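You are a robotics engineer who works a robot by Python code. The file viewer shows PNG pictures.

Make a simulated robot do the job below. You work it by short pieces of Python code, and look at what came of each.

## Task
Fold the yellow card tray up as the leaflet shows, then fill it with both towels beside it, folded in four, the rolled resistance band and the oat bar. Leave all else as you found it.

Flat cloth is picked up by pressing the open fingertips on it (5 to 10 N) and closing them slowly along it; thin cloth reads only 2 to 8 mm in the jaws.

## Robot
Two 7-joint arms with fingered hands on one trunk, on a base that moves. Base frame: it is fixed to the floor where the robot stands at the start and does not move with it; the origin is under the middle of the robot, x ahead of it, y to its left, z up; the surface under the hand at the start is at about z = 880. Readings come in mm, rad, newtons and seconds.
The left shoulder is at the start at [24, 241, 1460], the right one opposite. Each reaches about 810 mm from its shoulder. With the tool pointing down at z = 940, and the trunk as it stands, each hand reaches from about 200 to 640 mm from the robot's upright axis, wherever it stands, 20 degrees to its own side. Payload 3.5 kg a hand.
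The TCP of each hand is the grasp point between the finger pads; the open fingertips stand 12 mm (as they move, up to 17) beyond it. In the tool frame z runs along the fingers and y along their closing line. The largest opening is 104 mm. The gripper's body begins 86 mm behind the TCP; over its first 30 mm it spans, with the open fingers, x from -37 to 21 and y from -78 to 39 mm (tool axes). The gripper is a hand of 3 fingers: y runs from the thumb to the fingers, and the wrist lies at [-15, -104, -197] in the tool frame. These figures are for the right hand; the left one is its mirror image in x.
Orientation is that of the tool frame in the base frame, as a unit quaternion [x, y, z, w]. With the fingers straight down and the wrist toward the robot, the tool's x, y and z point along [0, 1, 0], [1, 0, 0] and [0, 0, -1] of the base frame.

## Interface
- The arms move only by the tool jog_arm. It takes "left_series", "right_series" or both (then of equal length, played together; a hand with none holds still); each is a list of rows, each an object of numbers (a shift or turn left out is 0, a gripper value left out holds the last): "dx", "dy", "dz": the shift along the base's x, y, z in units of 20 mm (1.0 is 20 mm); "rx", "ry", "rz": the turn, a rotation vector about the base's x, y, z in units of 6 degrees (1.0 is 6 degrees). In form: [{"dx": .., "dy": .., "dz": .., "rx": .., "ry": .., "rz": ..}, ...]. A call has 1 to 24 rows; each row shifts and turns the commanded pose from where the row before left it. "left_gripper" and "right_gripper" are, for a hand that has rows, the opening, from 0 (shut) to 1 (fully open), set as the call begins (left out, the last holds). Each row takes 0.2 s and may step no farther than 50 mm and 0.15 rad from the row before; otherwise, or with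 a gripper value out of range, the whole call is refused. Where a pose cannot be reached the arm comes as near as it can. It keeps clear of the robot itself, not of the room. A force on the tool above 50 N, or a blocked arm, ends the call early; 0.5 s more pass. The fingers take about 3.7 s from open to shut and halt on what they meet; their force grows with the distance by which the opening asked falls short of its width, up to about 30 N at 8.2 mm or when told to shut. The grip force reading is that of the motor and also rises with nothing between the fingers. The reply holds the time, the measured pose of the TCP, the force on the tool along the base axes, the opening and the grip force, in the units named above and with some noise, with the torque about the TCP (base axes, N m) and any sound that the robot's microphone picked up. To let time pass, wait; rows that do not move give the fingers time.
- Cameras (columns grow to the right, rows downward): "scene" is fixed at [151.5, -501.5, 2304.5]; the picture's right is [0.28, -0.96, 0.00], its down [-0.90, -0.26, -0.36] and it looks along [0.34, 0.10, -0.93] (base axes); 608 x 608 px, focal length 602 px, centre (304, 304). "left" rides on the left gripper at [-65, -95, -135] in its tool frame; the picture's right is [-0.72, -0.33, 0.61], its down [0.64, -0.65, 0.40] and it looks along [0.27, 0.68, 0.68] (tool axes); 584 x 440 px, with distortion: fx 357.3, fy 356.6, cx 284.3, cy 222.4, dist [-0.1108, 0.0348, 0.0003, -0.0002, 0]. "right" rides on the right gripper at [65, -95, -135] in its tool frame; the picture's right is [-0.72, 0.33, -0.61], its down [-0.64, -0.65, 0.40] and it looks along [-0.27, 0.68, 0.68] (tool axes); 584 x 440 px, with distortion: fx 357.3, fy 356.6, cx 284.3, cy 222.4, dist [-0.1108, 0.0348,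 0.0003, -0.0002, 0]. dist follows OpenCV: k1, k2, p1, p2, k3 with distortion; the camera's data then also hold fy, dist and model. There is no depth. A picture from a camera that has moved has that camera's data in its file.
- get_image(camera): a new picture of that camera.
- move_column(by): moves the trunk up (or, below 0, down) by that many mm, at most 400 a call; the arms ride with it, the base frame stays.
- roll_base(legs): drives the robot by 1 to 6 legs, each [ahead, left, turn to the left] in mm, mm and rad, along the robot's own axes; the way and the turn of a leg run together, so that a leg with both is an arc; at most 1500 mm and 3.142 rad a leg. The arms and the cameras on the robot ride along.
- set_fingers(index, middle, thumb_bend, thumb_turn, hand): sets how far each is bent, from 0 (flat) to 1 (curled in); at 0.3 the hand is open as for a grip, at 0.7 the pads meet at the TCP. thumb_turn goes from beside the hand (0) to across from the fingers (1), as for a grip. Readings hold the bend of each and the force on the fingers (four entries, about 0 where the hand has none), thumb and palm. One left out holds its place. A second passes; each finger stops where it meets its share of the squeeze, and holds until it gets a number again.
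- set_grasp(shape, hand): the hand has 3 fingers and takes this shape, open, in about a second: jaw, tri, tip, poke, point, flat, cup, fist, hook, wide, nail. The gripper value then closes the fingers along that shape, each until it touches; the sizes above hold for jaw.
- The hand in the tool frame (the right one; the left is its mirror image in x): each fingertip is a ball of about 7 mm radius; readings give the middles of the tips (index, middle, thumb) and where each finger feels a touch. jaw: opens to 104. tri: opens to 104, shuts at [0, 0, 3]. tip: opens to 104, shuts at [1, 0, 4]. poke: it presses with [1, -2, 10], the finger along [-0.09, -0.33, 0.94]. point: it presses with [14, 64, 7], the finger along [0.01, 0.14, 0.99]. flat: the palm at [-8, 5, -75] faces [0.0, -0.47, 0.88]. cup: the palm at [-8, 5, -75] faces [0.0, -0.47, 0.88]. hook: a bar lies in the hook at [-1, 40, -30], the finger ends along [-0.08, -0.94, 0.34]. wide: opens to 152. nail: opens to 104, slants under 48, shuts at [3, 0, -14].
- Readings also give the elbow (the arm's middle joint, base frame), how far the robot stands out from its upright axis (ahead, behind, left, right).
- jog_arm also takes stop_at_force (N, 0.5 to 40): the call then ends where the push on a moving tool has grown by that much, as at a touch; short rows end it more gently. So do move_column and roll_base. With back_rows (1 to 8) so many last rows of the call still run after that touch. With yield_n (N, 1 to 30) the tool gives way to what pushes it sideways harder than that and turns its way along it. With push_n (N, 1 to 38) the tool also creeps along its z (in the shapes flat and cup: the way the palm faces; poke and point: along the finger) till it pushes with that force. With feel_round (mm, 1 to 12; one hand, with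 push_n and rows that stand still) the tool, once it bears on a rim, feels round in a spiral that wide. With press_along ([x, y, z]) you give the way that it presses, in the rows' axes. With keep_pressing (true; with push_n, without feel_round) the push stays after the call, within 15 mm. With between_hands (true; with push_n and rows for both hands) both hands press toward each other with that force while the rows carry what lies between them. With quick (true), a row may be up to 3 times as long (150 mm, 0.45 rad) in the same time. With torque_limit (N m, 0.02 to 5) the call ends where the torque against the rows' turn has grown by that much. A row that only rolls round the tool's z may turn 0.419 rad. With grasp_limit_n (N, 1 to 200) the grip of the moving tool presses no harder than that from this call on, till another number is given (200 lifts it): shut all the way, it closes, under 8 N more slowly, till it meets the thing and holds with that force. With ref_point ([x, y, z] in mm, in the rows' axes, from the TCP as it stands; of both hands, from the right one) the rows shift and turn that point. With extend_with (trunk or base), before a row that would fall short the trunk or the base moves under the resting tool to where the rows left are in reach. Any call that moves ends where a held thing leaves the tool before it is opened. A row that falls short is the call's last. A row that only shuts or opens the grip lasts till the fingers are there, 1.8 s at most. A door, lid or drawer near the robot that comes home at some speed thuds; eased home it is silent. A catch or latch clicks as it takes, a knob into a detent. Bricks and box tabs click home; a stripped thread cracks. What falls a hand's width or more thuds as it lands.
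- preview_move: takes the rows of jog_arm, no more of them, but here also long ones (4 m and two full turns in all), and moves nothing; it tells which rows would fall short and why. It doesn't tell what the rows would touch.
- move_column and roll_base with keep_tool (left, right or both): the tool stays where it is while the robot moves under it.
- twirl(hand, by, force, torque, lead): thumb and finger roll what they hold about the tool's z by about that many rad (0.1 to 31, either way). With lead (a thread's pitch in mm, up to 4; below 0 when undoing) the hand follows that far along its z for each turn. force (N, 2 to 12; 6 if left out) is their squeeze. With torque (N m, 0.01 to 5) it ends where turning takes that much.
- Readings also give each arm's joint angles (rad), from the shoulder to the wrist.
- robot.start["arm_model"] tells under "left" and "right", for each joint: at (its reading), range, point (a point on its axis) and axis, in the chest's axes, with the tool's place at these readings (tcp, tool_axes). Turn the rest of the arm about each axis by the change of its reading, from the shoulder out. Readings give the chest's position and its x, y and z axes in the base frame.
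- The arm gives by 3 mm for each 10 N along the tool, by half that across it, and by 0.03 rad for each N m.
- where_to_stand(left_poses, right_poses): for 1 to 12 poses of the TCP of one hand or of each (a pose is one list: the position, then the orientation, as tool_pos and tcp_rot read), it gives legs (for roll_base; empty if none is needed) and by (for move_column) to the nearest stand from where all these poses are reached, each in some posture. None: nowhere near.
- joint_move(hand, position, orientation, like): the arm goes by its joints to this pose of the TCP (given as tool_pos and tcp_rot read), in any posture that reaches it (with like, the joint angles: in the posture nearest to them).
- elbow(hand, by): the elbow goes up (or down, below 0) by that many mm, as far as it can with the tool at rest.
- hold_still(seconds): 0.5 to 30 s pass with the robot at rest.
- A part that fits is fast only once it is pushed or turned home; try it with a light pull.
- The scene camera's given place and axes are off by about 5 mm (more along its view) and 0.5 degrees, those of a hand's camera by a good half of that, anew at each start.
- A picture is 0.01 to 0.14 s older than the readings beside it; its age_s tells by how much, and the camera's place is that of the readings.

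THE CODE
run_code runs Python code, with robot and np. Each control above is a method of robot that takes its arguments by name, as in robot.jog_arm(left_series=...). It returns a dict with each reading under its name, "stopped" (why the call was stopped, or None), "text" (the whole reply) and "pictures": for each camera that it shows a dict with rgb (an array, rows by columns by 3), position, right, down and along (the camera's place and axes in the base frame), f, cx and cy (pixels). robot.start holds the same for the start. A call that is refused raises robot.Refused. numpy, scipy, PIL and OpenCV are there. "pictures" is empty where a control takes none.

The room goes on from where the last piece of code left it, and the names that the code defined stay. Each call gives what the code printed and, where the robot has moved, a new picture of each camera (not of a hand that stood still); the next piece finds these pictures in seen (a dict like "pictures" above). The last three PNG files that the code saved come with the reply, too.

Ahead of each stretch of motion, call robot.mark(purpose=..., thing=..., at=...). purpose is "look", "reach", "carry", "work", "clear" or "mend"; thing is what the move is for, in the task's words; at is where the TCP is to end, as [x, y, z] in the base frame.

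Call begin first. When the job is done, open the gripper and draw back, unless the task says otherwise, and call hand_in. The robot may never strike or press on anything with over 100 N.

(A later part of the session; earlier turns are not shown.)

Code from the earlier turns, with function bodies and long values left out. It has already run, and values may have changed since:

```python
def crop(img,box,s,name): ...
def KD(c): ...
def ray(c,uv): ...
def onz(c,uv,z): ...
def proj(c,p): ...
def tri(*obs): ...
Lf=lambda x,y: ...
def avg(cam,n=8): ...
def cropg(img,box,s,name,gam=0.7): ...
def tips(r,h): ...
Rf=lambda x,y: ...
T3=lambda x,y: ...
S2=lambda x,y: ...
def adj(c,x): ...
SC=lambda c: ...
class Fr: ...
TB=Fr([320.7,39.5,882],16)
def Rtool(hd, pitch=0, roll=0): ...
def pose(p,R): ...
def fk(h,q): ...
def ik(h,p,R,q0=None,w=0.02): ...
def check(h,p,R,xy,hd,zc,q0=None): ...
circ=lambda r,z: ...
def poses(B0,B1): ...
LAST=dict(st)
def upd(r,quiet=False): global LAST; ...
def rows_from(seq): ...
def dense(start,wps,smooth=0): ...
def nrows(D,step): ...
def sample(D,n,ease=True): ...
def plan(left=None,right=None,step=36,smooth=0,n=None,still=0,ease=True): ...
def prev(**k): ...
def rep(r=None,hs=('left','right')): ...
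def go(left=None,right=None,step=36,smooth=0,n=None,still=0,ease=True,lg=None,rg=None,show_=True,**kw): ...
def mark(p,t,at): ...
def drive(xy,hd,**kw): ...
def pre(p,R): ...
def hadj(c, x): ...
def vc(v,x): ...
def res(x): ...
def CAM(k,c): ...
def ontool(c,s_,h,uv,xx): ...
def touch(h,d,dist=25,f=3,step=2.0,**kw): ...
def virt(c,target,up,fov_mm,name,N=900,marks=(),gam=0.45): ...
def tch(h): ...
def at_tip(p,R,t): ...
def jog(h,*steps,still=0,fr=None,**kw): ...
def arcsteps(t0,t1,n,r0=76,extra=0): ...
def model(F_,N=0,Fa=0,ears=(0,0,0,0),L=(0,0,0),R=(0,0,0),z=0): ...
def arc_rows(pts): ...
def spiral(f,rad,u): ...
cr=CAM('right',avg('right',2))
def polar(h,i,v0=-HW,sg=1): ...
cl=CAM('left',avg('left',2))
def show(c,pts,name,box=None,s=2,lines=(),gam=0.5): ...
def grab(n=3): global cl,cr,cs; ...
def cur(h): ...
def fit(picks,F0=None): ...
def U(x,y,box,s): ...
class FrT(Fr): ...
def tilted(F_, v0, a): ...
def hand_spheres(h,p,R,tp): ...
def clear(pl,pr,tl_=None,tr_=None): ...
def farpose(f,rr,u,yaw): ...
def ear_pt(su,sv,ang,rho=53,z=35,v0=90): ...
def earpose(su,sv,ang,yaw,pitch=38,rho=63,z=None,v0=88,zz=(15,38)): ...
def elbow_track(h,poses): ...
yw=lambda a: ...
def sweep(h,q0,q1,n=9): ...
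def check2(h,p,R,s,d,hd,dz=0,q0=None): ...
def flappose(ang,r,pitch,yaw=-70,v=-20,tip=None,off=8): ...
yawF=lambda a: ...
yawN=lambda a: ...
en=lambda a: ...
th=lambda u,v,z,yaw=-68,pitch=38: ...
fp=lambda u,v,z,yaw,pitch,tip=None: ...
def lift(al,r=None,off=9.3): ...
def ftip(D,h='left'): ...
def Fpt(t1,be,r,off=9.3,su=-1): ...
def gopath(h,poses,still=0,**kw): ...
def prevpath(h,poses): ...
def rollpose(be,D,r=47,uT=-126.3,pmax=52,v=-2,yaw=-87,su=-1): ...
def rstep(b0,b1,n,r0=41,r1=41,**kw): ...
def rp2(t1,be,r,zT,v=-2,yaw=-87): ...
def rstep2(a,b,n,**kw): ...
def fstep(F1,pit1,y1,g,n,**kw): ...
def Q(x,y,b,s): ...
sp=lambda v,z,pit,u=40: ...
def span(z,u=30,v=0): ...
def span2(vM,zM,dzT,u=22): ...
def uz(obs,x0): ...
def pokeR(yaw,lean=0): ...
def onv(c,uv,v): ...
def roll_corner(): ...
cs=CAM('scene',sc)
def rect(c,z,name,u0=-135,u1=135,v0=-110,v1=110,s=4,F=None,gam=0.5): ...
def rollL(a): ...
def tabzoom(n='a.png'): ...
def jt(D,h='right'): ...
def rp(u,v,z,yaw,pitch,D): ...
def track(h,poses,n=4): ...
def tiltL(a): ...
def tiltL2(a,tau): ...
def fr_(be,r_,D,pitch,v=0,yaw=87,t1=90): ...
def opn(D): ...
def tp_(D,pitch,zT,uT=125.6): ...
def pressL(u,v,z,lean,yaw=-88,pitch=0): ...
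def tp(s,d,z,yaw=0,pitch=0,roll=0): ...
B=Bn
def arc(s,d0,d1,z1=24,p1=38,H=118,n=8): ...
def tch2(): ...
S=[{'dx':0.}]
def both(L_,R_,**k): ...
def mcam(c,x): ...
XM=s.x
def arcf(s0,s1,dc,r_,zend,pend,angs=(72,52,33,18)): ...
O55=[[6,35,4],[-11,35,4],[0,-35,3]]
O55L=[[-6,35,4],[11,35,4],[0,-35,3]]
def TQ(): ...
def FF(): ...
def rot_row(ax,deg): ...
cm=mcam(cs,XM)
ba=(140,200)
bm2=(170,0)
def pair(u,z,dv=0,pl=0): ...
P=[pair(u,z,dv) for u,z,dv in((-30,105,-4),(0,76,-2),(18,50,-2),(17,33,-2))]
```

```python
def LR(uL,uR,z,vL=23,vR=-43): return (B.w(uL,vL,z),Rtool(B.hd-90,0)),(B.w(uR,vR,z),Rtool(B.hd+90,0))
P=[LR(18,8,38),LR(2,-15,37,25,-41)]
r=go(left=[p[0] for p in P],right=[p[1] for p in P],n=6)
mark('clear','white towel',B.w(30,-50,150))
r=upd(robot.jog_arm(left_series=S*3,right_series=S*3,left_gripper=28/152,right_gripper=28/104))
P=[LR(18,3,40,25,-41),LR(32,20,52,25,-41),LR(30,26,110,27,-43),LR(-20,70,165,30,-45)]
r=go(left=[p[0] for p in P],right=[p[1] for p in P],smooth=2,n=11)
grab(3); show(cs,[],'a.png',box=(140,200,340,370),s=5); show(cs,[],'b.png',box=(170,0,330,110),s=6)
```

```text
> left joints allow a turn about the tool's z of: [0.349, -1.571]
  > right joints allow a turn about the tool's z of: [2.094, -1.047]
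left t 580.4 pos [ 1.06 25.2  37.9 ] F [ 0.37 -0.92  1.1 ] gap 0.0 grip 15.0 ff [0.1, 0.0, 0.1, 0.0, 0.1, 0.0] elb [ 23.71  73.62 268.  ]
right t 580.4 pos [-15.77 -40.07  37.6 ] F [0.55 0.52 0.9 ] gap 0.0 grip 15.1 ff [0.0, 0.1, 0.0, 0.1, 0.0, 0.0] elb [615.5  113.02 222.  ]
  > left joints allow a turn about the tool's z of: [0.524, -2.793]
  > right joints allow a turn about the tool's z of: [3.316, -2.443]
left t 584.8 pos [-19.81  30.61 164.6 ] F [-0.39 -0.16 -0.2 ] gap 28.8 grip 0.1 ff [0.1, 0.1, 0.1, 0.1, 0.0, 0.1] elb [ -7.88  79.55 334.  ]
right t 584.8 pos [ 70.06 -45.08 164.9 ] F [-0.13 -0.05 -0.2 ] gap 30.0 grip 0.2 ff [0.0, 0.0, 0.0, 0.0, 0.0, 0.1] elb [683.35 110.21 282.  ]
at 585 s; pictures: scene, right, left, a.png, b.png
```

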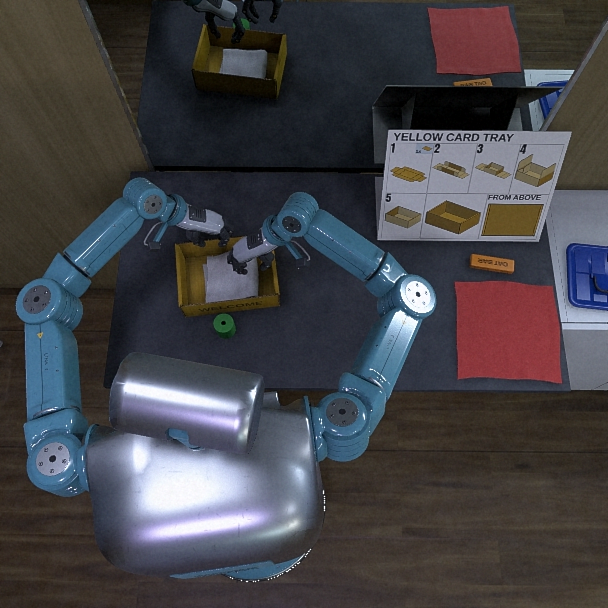

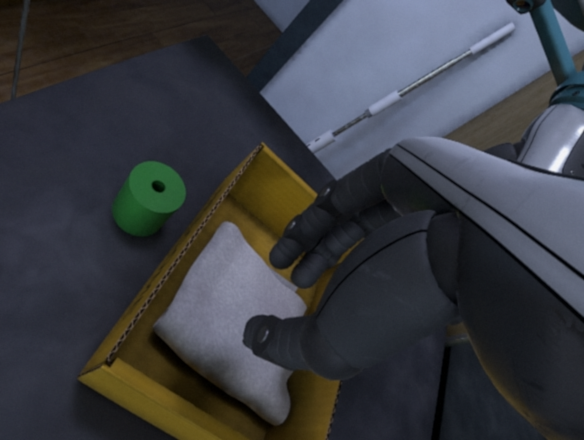

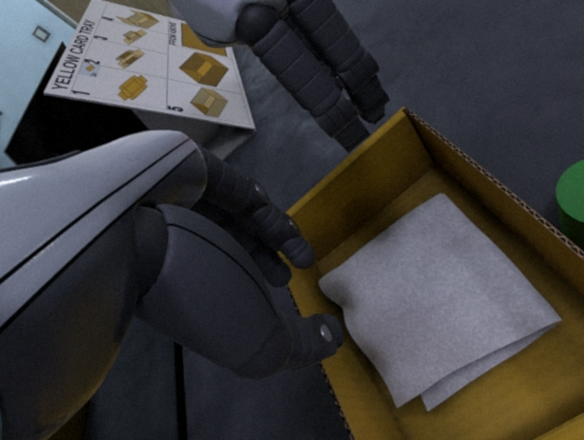

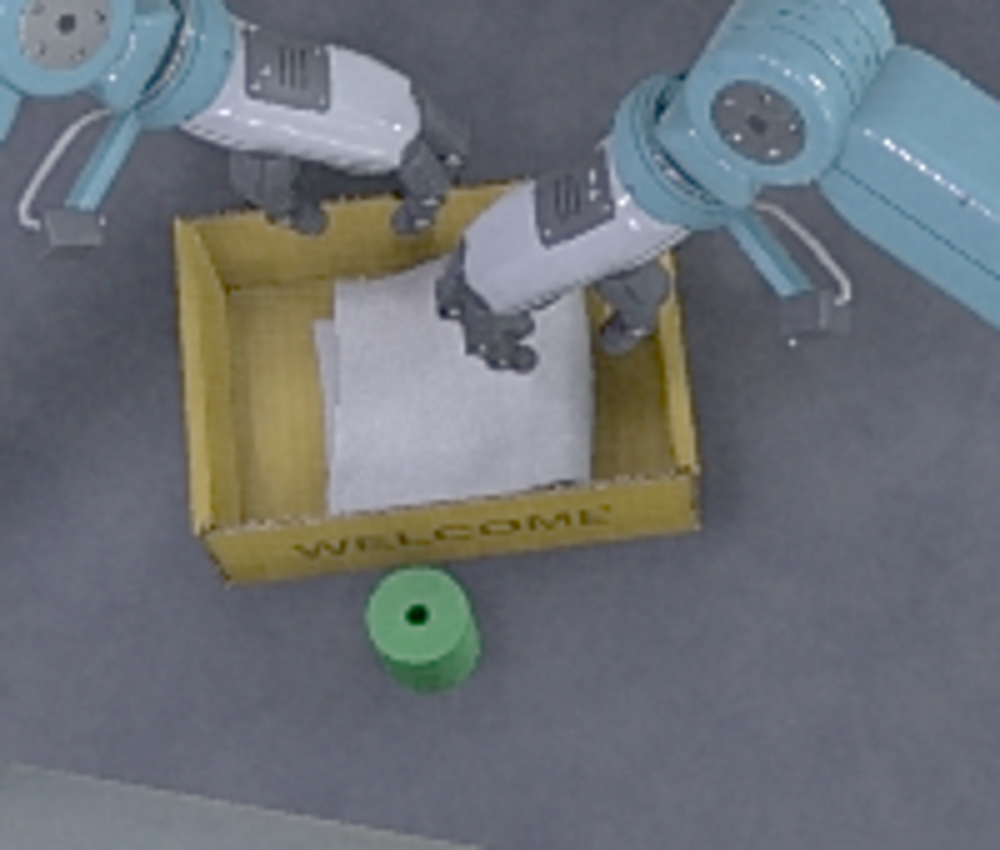

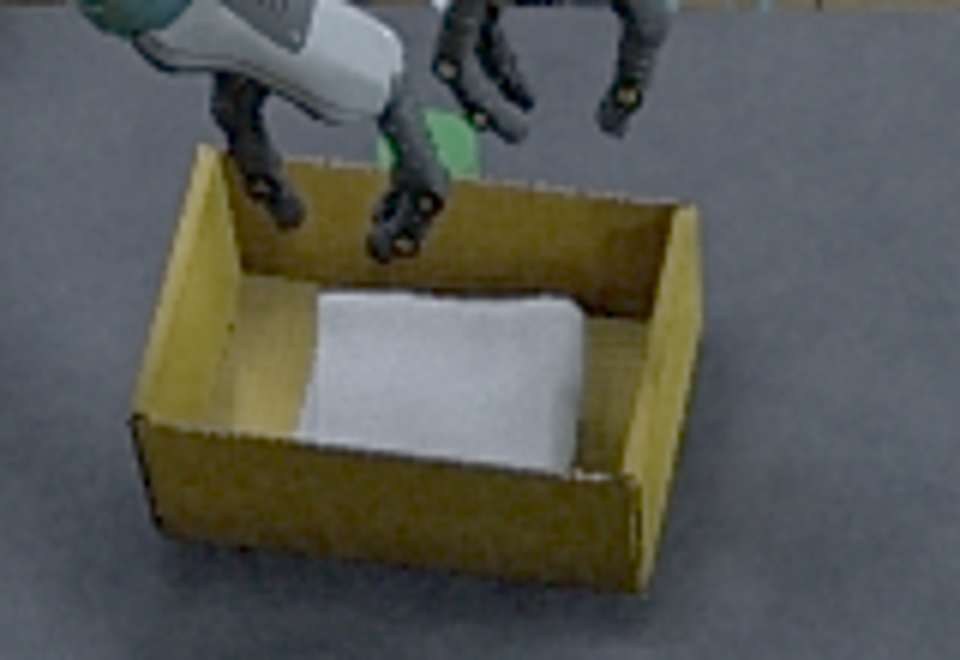

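```python
grab(8)
im=rect(cl,14,'a.png',-130,130,-100,100,s=4,gam=0.7); im=rect(cr,14,'b.png',-130,130,-100,100,s=4,gam=0.7)
show(cl,[],'c.png',box=(300,170,584,430),s=4,gam=0.7)
cm=mcam(cs,XM)
for nm,obs in (('top far-left',[(cs,Q(336,281,ba,5)),(cl,(397,407))]),('low far-left',[(cs,Q(316,321,ba,5)),(cl,(428,411))]),('near-left',[(cl,(561,321)),(cr,(227,221)),(cm,Q(318,294,bm2,6))]),('near-right',[(cl,(442,193)),(cr,(155,328))]),('far-right',[(cl,(320,280)),(cr,(280,424))])):
    x,e=tri(*obs); print(nm,B.l(x),e)
```

```text
top far-left [-51.51  71.06   9.88] [0.77 0.77]
low far-left [-63.94  52.42   4.93] [0.62 0.62]
near-left [-65.34 -56.57  15.3 ] [3.86 0.94 3.62]
near-right [ 67.7  -60.02  22.56] [1.39 1.39]
far-right [77.33 76.66 22.1 ] [1.34 1.34]
at 585 s; pictures: a.png, b.png, c.png
```

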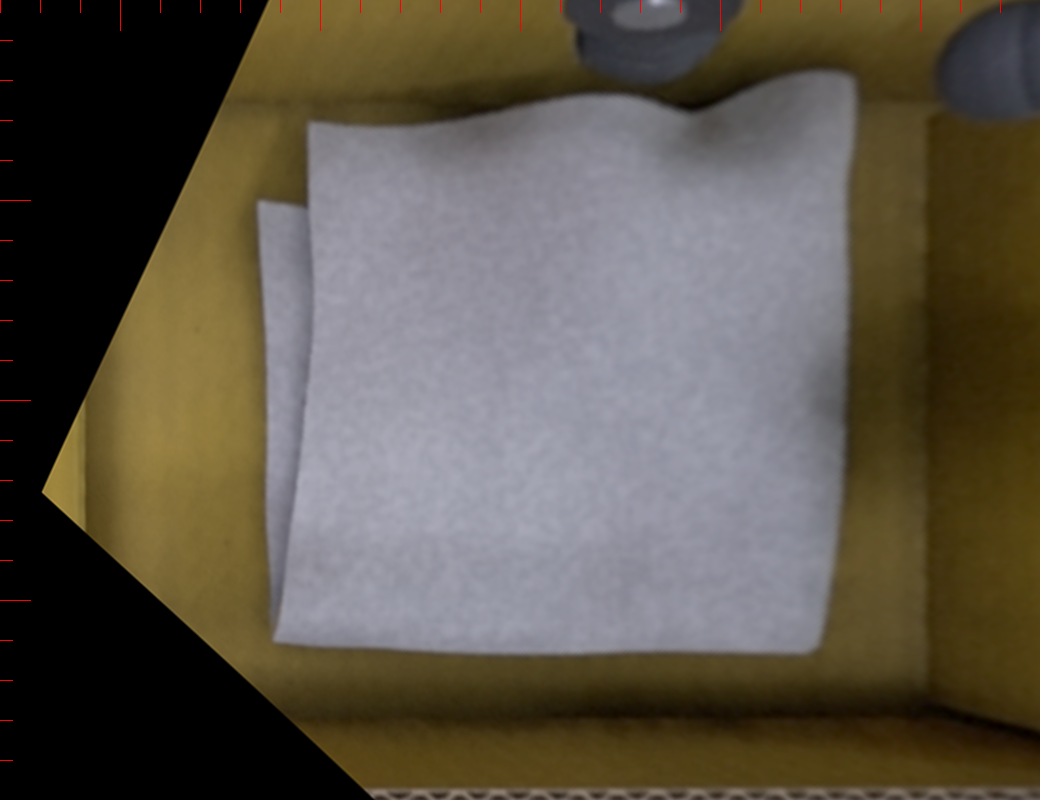

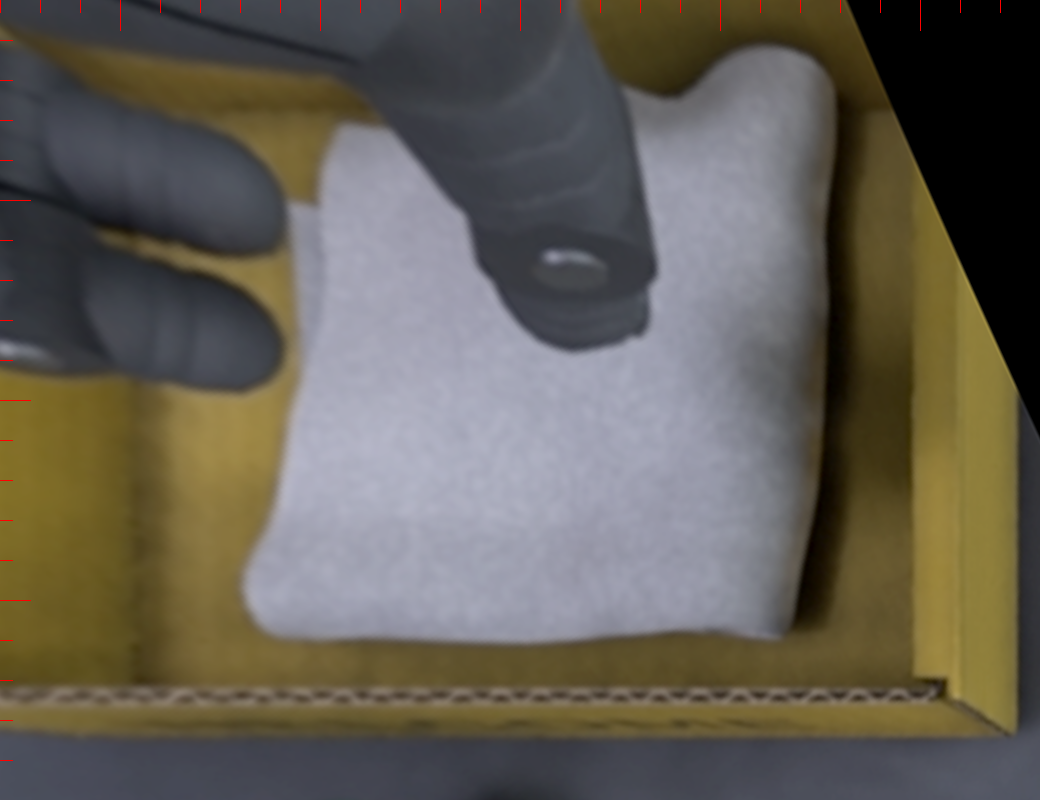

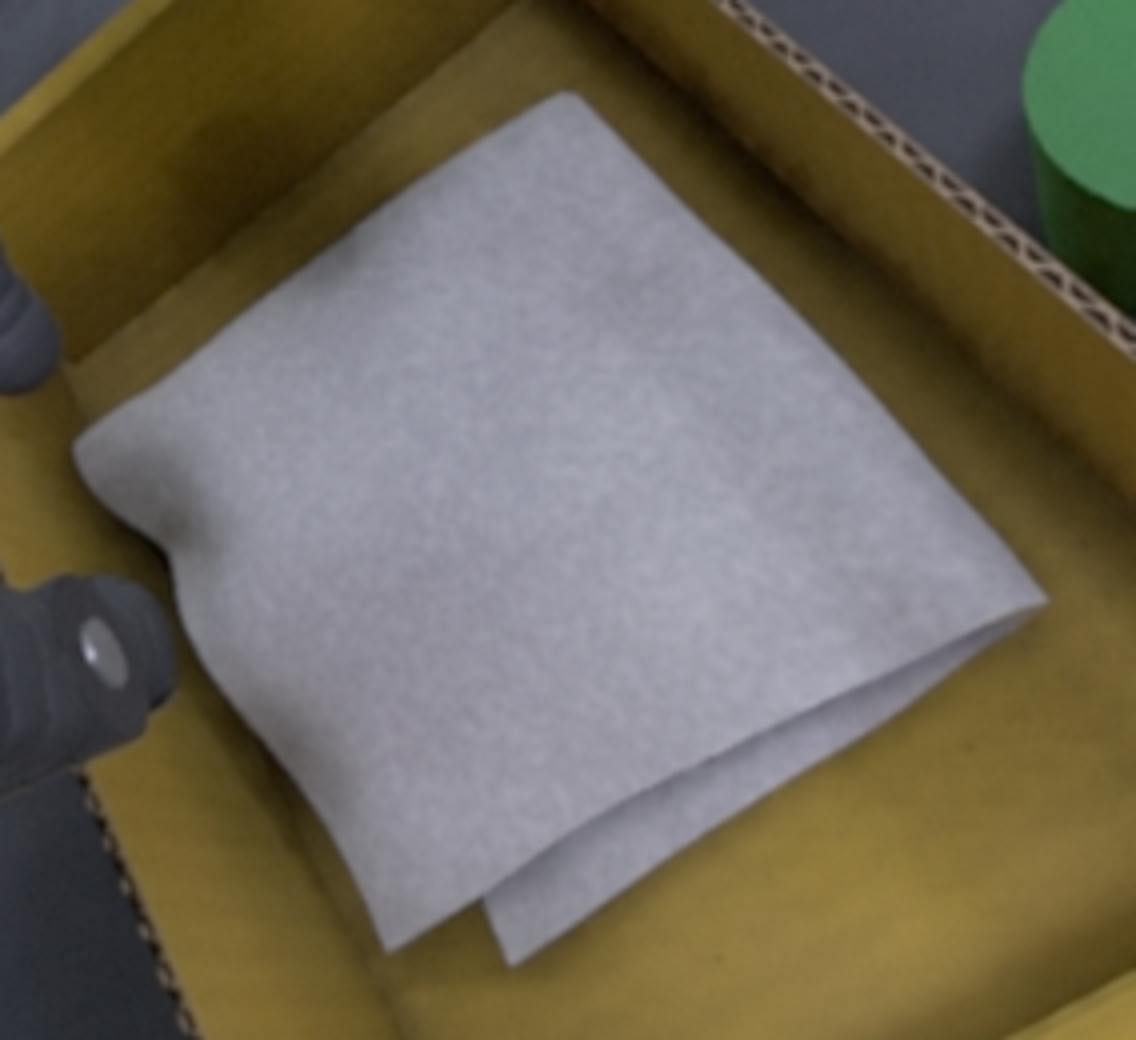

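```python
Rl=Rtool(B.hd-90,0)
mark('reach','white towel',B.w(-8,8,30))
r=go(left=[(B.w(-10,12,90),Rl),(B.w(-8,8,33),Rl)],right=[(B.w(110,-50,170),Rtool(B.hd+60,0))],smooth=2,step=30)
mark('work','white towel: slide to the end of the tray',B.w(22,6,28))
r=upd(robot.jog_arm(left_series=S*5,push_n=2.5)); rep(r,['left']); tch('left')
r=jog('left',*([(4,-0.3,0)]*7),still=1)
grab(3); show(cs,[],'a.png',box=(140,200,340,370),s=5); show(cs,[],'b.png',box=(170,0,330,110),s=6)
```

```text
> left joints allow a turn about the tool's z of: [0.524, -2.094]
  > right joints allow a turn about the tool's z of: [2.793, -2.967]
left t 586.7 pos [-8.61  8.35 33.3 ] F [-0.32 -0.73  1.2 ] gap 28.8 grip 0.1 ff [0.1, 0.0, 0.0, 0.1, 0.1, 0.0] elb [ -0.75  68.15 266.  ]
right t 586.7 pos [110.09 -50.25 170.  ] F [0.22 0.01 0.4 ] gap 30.0 grip 0.0 ff [0.1, 0.0, 0.0, 0.0, 0.0, 0.0] elb [736.75  75.13 289.  ]
  > left joints allow a turn about the tool's z of: [0.524, -2.094]
left t 587.8 pos [-8.55  8.22 32.1 ] F [-0.2  -0.46  1.4 ] gap 29.1 grip 0.1 ff [0.1, 0.0, 0.1, 0.1, 0.1, 0.1] elb [ -0.75  68.15 265.  ]
[] [[-5.6, 20.8, 4.2], [11.0, 20.9, 3.6], [0.2, -21.6, 3.0]] 
[[ 12.22   2.51  27.91]
 [ 12.39  19.11  28.44]
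 [-30.16   8.51  29.12]]
  > left joints allow a turn about the tool's z of: [0.349, -1.92]
left t 589.5 pos [20.    5.49 31.9 ] F [-1.22  0.2   0.  ] gap 30.0 grip 0.0 ff [0.1, 0.1, 0.0, 0.0, 0.0, 0.0] elb [ 23.43  72.66 265.  ]
[] [[-5.6, 20.8, 4.2], [10.8, 22.1, 4.1], [0.2, -21.6, 3.0]] 
[[40.76 -0.22 27.66]
 [42.14 16.17 27.7 ]
 [-1.61  5.78 28.96]]
at 590 s; pictures: scene, right, left, a.png, b.png
```

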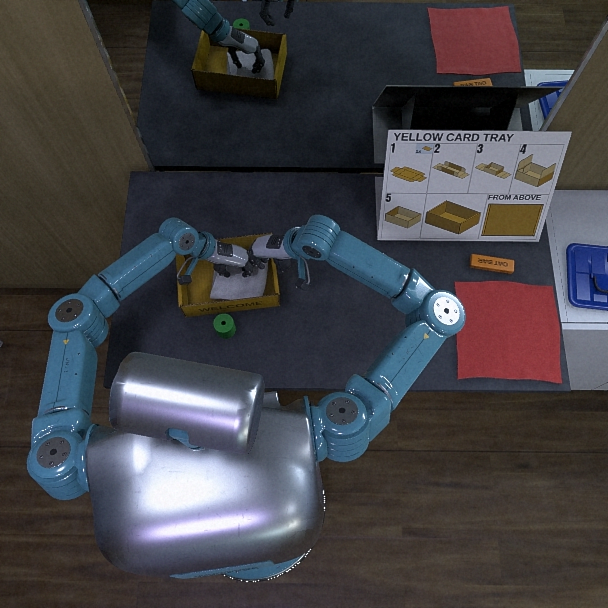

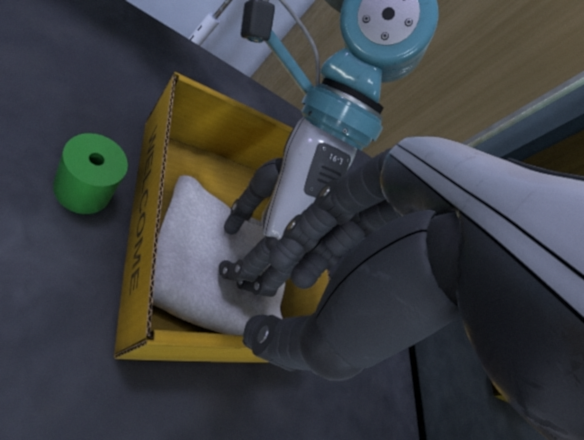

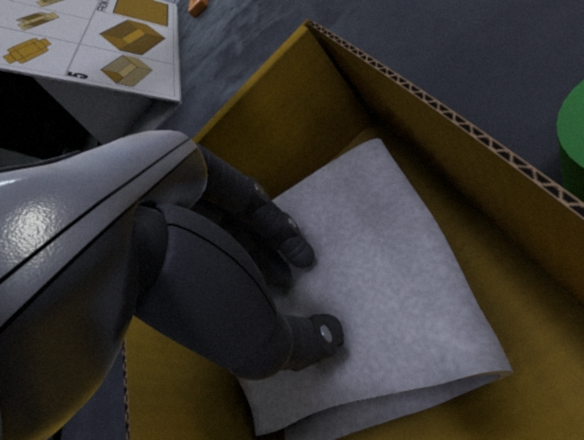

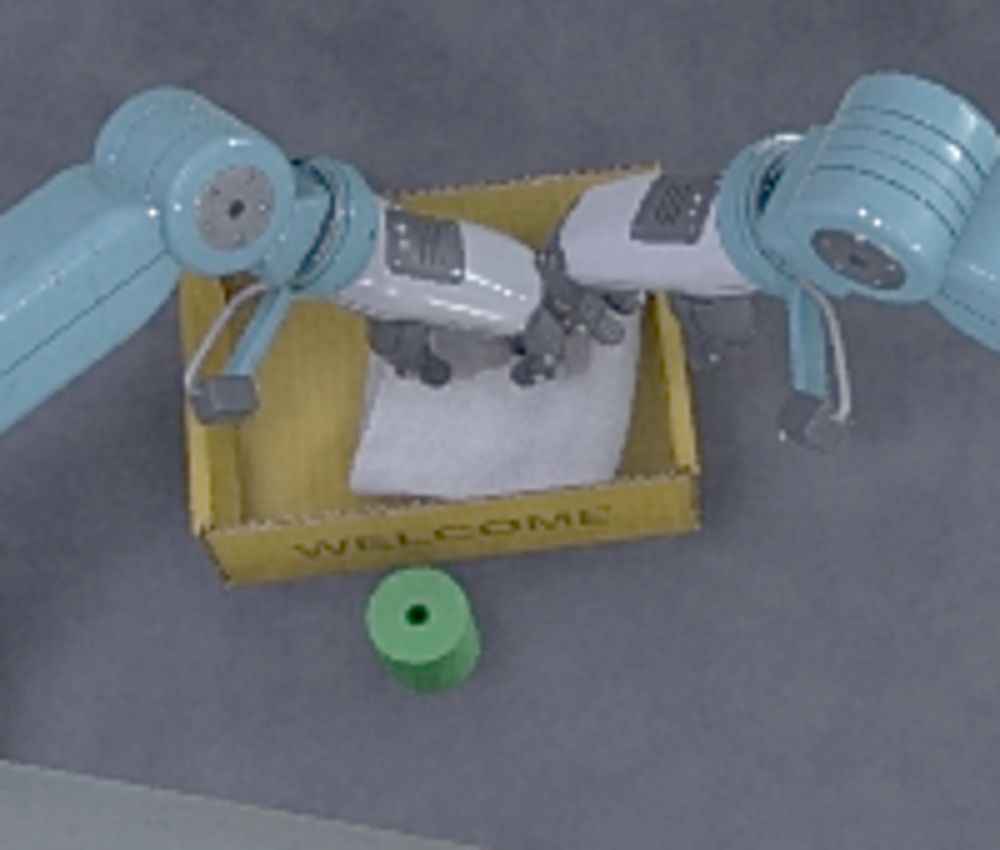

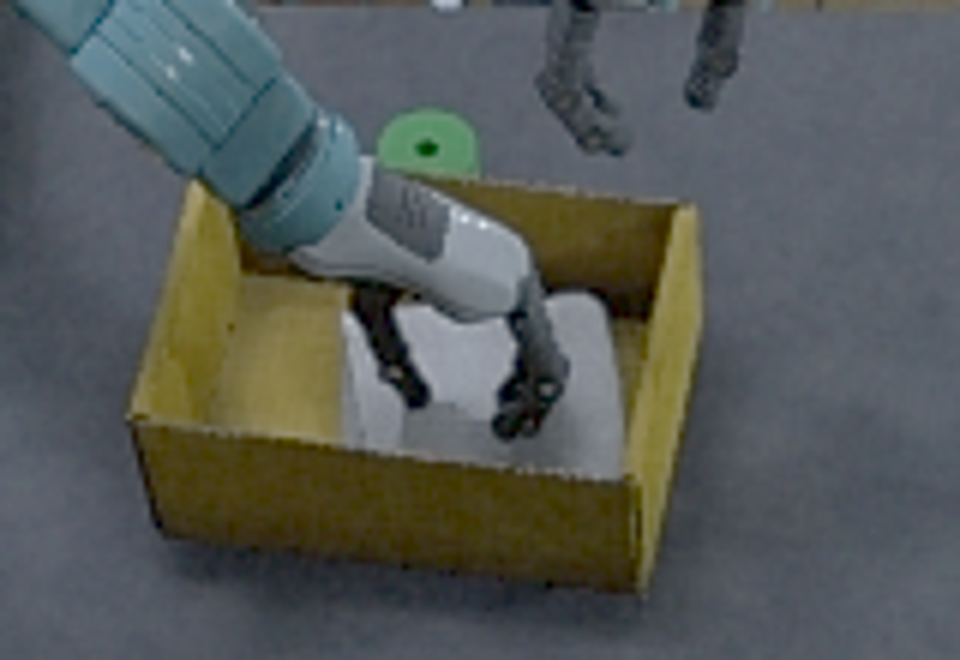

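```python
def base_fr():
    x0,y0,h0=LAST['robot x, y, heading']; return Fr([x0,y0,882],np.degrees(h0))
Fb=base_fr(); pl,Rl=cur('left')
def bp(s,d,z,yaw=0,pitch=0): return (Fb.w(s,d,z),Rtool(Fb.hd+yaw,pitch))
WL=[(pl+[0,0,45],Rl),(pl+[0,0,95]-30*B.u,Rl),bp(-70,495,140,-45),bp(-108,470,140,0)]
WR=[bp(125,465,160,30),bp(108,470,140,0)]
Dl=sample(dense(cur('left'),WL,2),14,True); Dr=sample(dense(cur('right'),WR,2),14,True)
print([float(clear(a,b,O55L,O55)[0]) for a,b in zip(Dl,Dr)]); prev(left=WL,right=WR,smooth=2)
mark('clear','white towel',WL[-1][0])
r=go(left=WL,right=WR,smooth=2,lg=55/152,rg=55/104)
RT=Fr(TB.w(979,141,0),16-2.85)
mark('reach','red towel',RT.w(108,0,140))
r=drive(RT.w(0,-475,0),RT.hd); FRM=RT; rep(r)
grab(4); im=rect(cs,1,'a.png',-170,170,-170,230,s=3,F=RT,gam=0.7); im=rect(cs,14,'b.png',-135,135,-110,110,s=4,F=B,gam=0.7)
```

```text
[35.9, 25.4, 21.0, 27.5, 40.0, 54.9, 71.5, 89.7, 111.4, 124.4, 111.0, 89.7, 69.5, 50.7, 42.0]
preview 20 every row is in reach
left fingertips at the last pose, as now bent (base frame): [[588.0, -34.0, 1017.0], [581.0, -19.0, 1017.0], [546.0, -46.0, 1018.0]]
right fingertips at the last pose, as now bent (base frame): [[671.0, -222.0, 1018.0], [678.0, -238.0, 1018.0], [634.0, -245.0, 1020.0]]
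  > left joints allow a turn about the tool's z of: [4.014, -1.745]
  > right joints allow a turn about the tool's z of: [1.745, -4.014]
left t 594.0 pos [-152.99  -39.79  139.9 ] F [-0.2  0.3  0.3] gap 53.5 grip 0.1 ff [0.1, 0.1, 0.0, 0.0, 0.0, 0.0] elb [-124.41   21.42  335.  ]
right t 594.0 pos [ 62.75 -38.55 140.2 ] F [0.04 0.09 0.6 ] gap 53.8 grip 0.0 ff [0.0, 0.0, 0.0, 0.0, 0.0, 0.0] elb [653.28 117.8  262.  ]
base [252.8, -965.9, 0.217] [ 947.74 -342.4     0.  ] None
left t 597.7 pos [-108.2    -9.01  139.1 ] F [-0.21 -0.46  0.3 ] gap 53.5 grip 0.0 ff [0.0, 0.1, 0.1, 0.0, 0.1, 0.0] elb [571.98  -2.45 335.  ]
right t 597.7 pos [108.2  -11.09 139.8 ] F [-0.17  0.14  0.2 ] gap 53.8 grip 0.1 ff [0.0, 0.0, 0.0, 0.0, 0.1, 0.0] elb [1354.88  -58.42  262.  ]
at 598 s; pictures: scene, right, left, a.png, b.png
```

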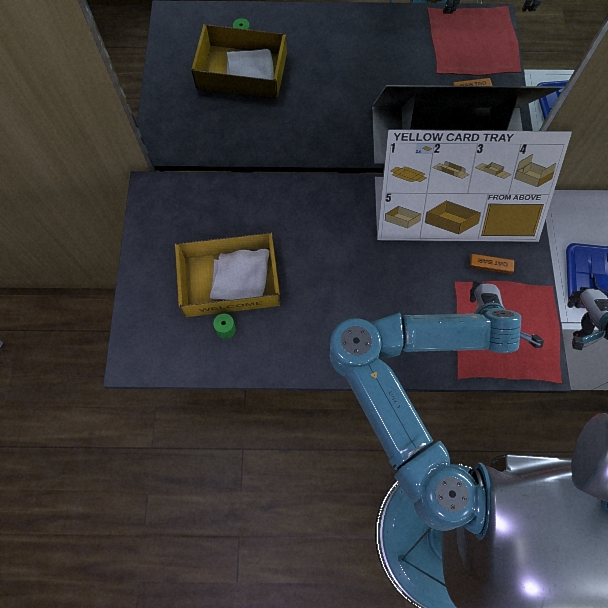

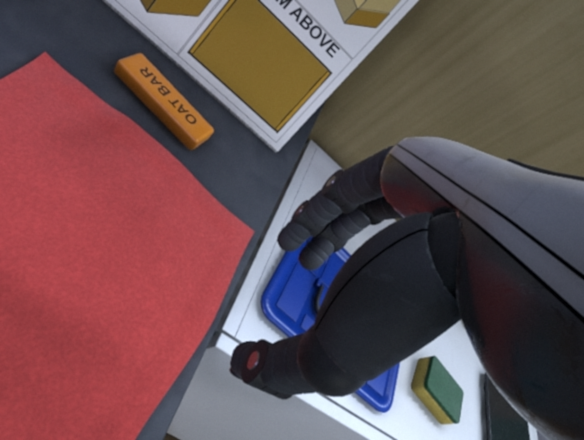

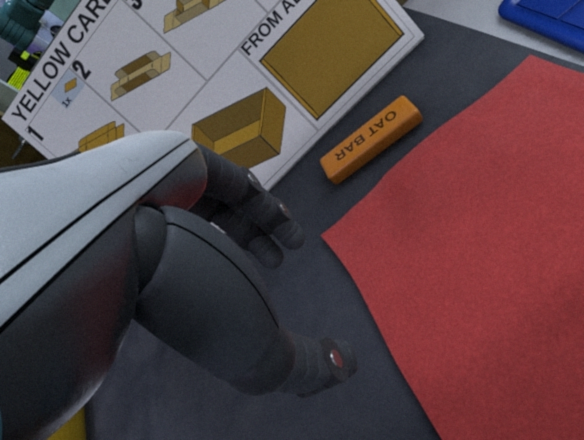

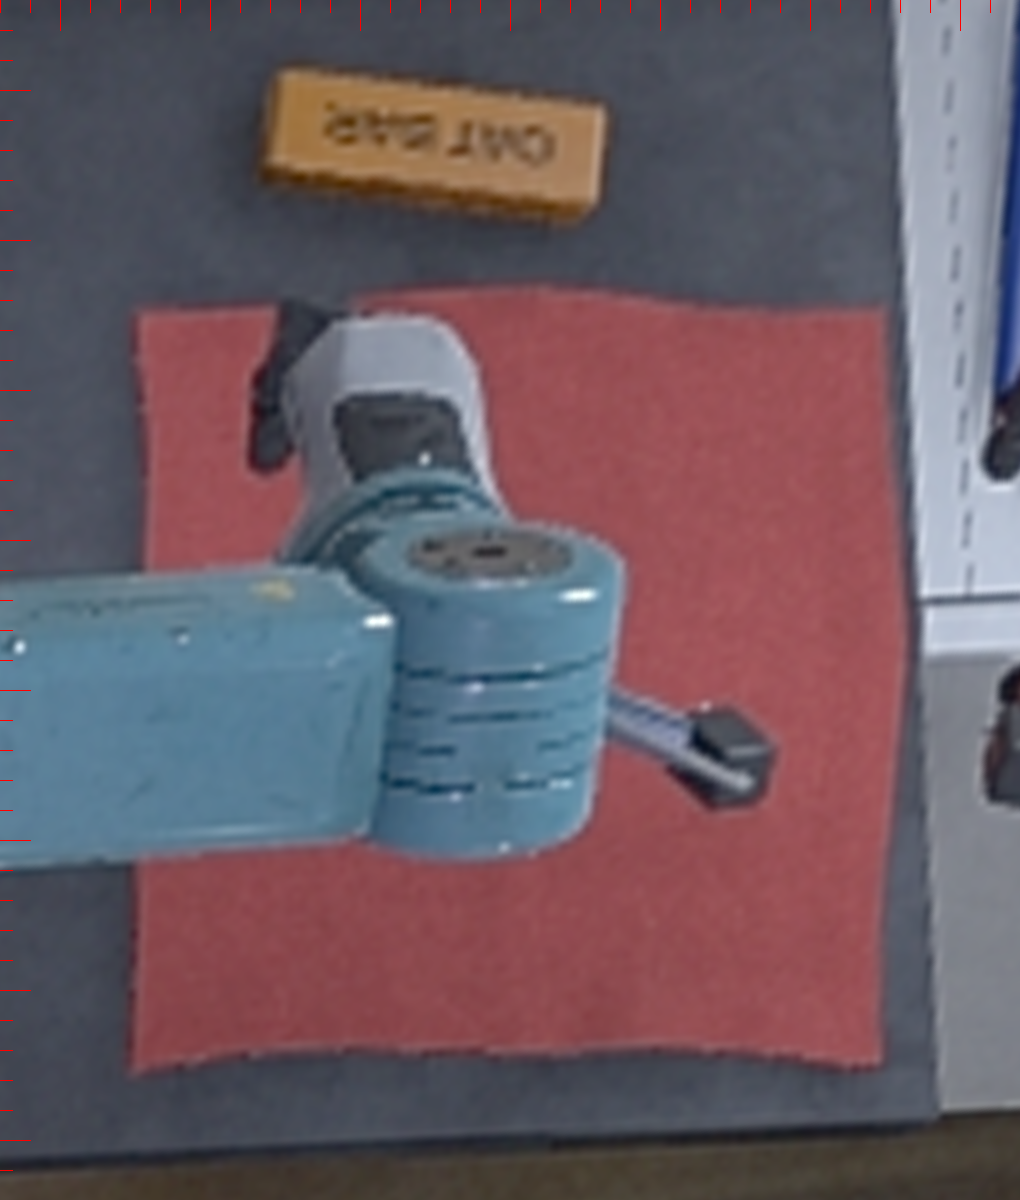

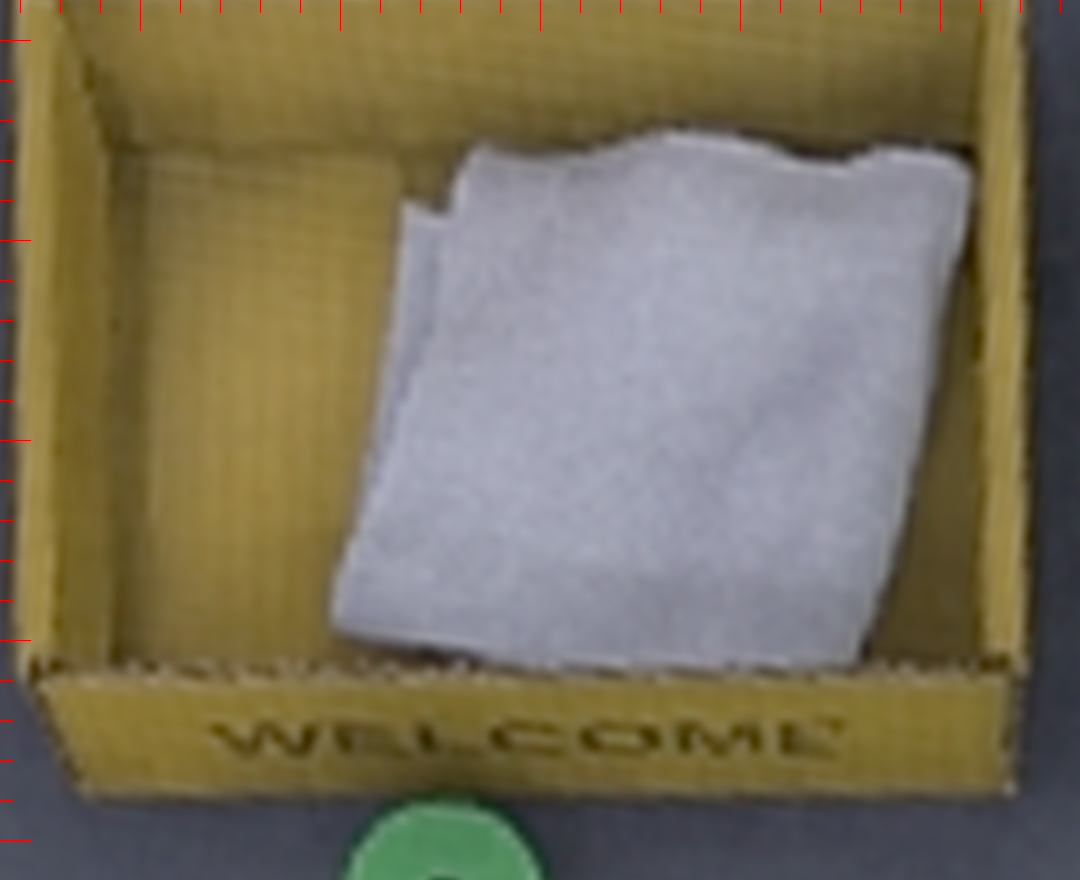

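```python
def rt(u,v,z,yaw=0,pitch=0): return (RT.w(u,v,z),Rtool(RT.hd+yaw,pitch))
print('corners',RT.l(onz(cl,(321,234),883)),RT.l(onz(cr,(253,232),883)))
mark('reach','red towel',RT.w(106,1,12))
r=go(left=[rt(-102,-1,60,0,0.3),rt(-100,1,17,0,0.3)],right=[rt(107,-1,60,0,-0.2),rt(106,1,17,0,-0.2)],smooth=2,step=28,still=2)
def TQ(F=None): return {h:np.array(LAST[h+'_ft_torque'])@(F or FRM).M for h in('left','right')}
T0=TQ()
r=upd(robot.jog_arm(left_series=S*8,right_series=S*8,push_n=8)); rep(r)
T1=TQ()
for h in T0: print(h,'dT',T1[h]-T0[h])
```

```text
corners [-126.24  128.42    1.  ] [123.31 126.74   1.  ]
  > left joints allow a turn about the tool's z of: [1.047, -1.92]
  > right joints allow a turn about the tool's z of: [1.92, -3.665]
left t 600.0 pos [-99.79   1.04  17.9 ] F [-0.14 -0.17  0.2 ] gap 53.5 grip 0.1 ff [0.0, 0.0, 0.0, 0.0, 0.0, 0.0] elb [589.56  -6.45 272.  ]
right t 600.0 pos [106.58  -0.03  17.1 ] F [-0.05  0.22  0.5 ] gap 53.8 grip 0.0 ff [0.0, 0.0, 0.0, 0.0, 0.0, 0.0] elb [1350.32  -85.2   207.  ]
  > left joints allow a turn about the tool's z of: [1.047, -1.92]
  > right joints allow a turn about the tool's z of: [1.92, -3.665]
left t 602.1 pos [-99.63   1.72  11.6 ] F [-1.12  0.06  7.5 ] gap 54.9 grip 0.0 ff [0.0, 0.0, 0.1, 0.0, 0.0, 0.0] elb [590.25  -7.69 267.  ]
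right t 602.1 pos [106.54   0.69  12.3 ] F [ 1.18 -1.1   8.8 ] gap 55.2 grip 0.0 ff [0.0, 0.0, 0.0, 0.0, 0.0, 0.0] elb [1349.09  -85.89  205.  ]
left dT [-0.03  0.01  0.04]
right dT [ 0.04 -0.07 -0.05]
at 602 s; pictures: scene, right, left
```

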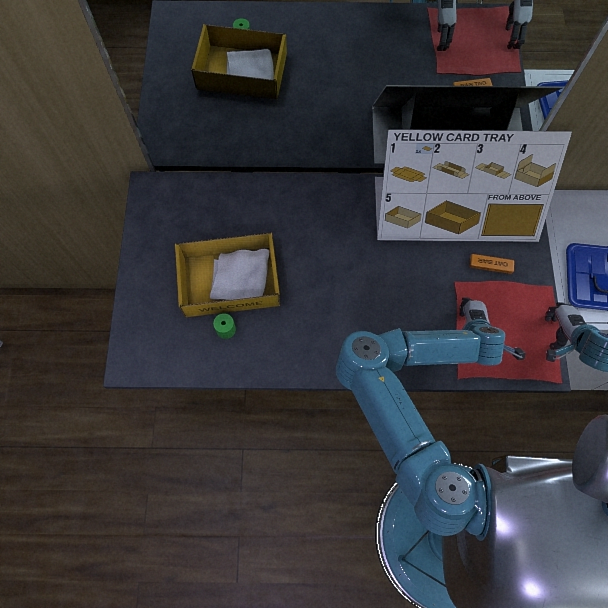

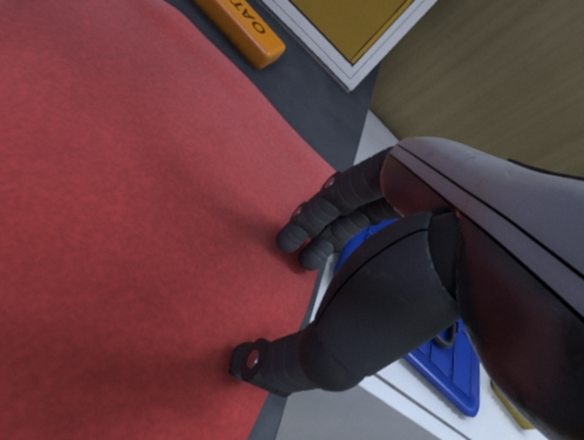

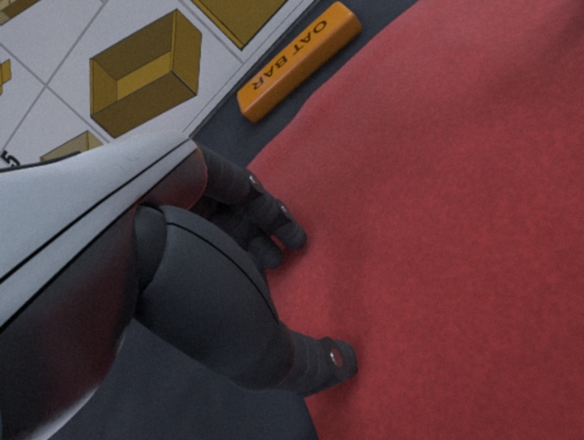

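```python
mark('work','red towel, first fold',RT.w(0,0,12))
r=upd(robot.jog_arm(left_series=S*18,right_series=S*18,push_n=8,left_gripper=0,right_gripper=0,grasp_limit_n=7.5)); rep(r); print(TQ())
```

```text
> left joints allow a turn about the tool's z of: [1.047, -1.92]
  > right joints allow a turn about the tool's z of: [1.92, -3.665]
left t 608.5 pos [-98.48   0.94  11.6 ] F [ 0.7  -0.06  8.2 ] gap 0.3 grip 8.1 ff [0.0, 0.1, 0.1, 0.0, 0.1, 0.1] elb [591.21  -7.97 266.  ]
right t 608.5 pos [105.4    0.65  12.8 ] F [-0.42 -0.93  8.6 ] gap 0.0 grip 7.3 ff [0.1, 0.1, 0.1, 0.1, 0.0, 0.1] elb [1349.09  -85.89  204.  ]
{'left': array([-0.07, -0.09, -0.01]), 'right': array([-0.03,  0.06,  0.  ])}
at 609 s; pictures: scene, right, left
```

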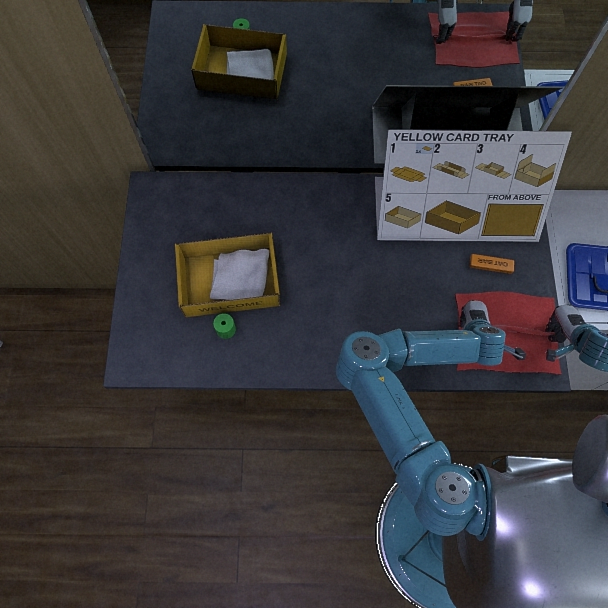

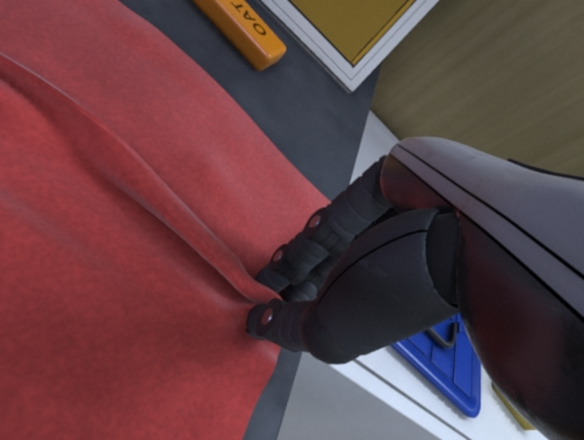

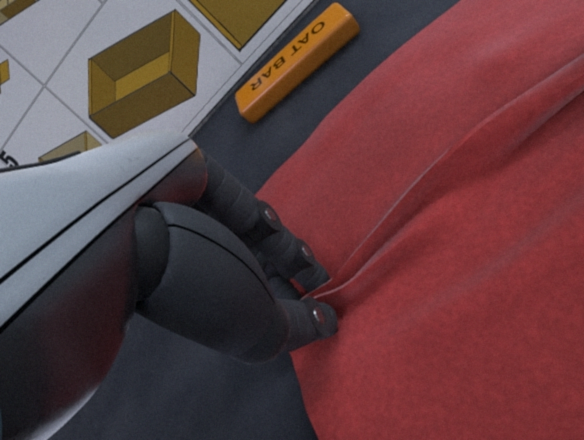

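```python
W=[(1,40),(18,100),(55,150),(85,158)]
L_=[rt(-99,v,z) for v,z in W]; R_=[rt(106,v,z) for v,z in W]
prev(left=L_,right=R_,step=20,smooth=2)
r=go(left=L_,right=R_,step=20,smooth=2,grasp_limit_n=15,lg=0,rg=0,still=2)
```

```text
preview 11 every row is in reach
left fingertips at the last pose, as now bent (base frame): [[791.0, -750.0, 1036.0], [787.0, -734.0, 1036.0], [771.0, -749.0, 1037.0]]
right fingertips at the last pose, as now bent (base frame): [[834.0, -941.0, 1037.0], [838.0, -957.0, 1037.0], [817.0, -950.0, 1037.0]]
  > left joints allow a turn about the tool's z of: [2.094, -1.745]
  > right joints allow a turn about the tool's z of: [1.745, -2.094]
left t 611.2 pos [-99.41  84.44 158.9 ] F [ 2.84 -0.15 -0.4 ] gap 0.0 grip 15.0 ff [0.0, 0.0, 0.1, 0.1, 0.1, 0.1] elb [607.71  13.31 341.  ]
right t 611.2 pos [106.28  83.52 159.3 ] F [-3.44 -0.22  0.3 ] gap 0.0 grip 14.8 ff [0.1, 0.1, 0.1, 0.0, 0.0, 0.1] elb [1322.21  -34.49  279.  ]
at 611 s; pictures: scene, right, left
```

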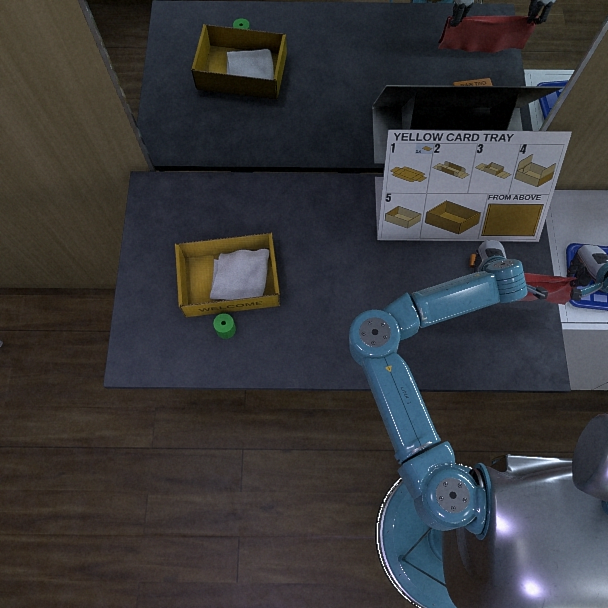

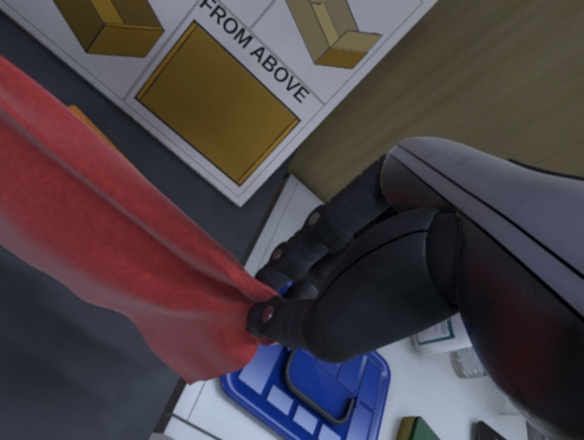

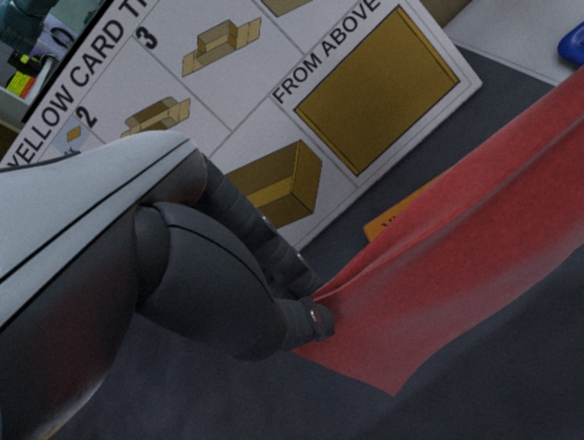

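```python
grab(4)
show(cs,[],'a.png',box=(410,0,570,100),s=6)
show(cl,[],'b.png',box=(250,100,584,440),s=2)
show(cr,[],'c.png',box=(0,100,334,440),s=2)
```

```text
at 615 s; pictures: a.png, b.png, c.png
```

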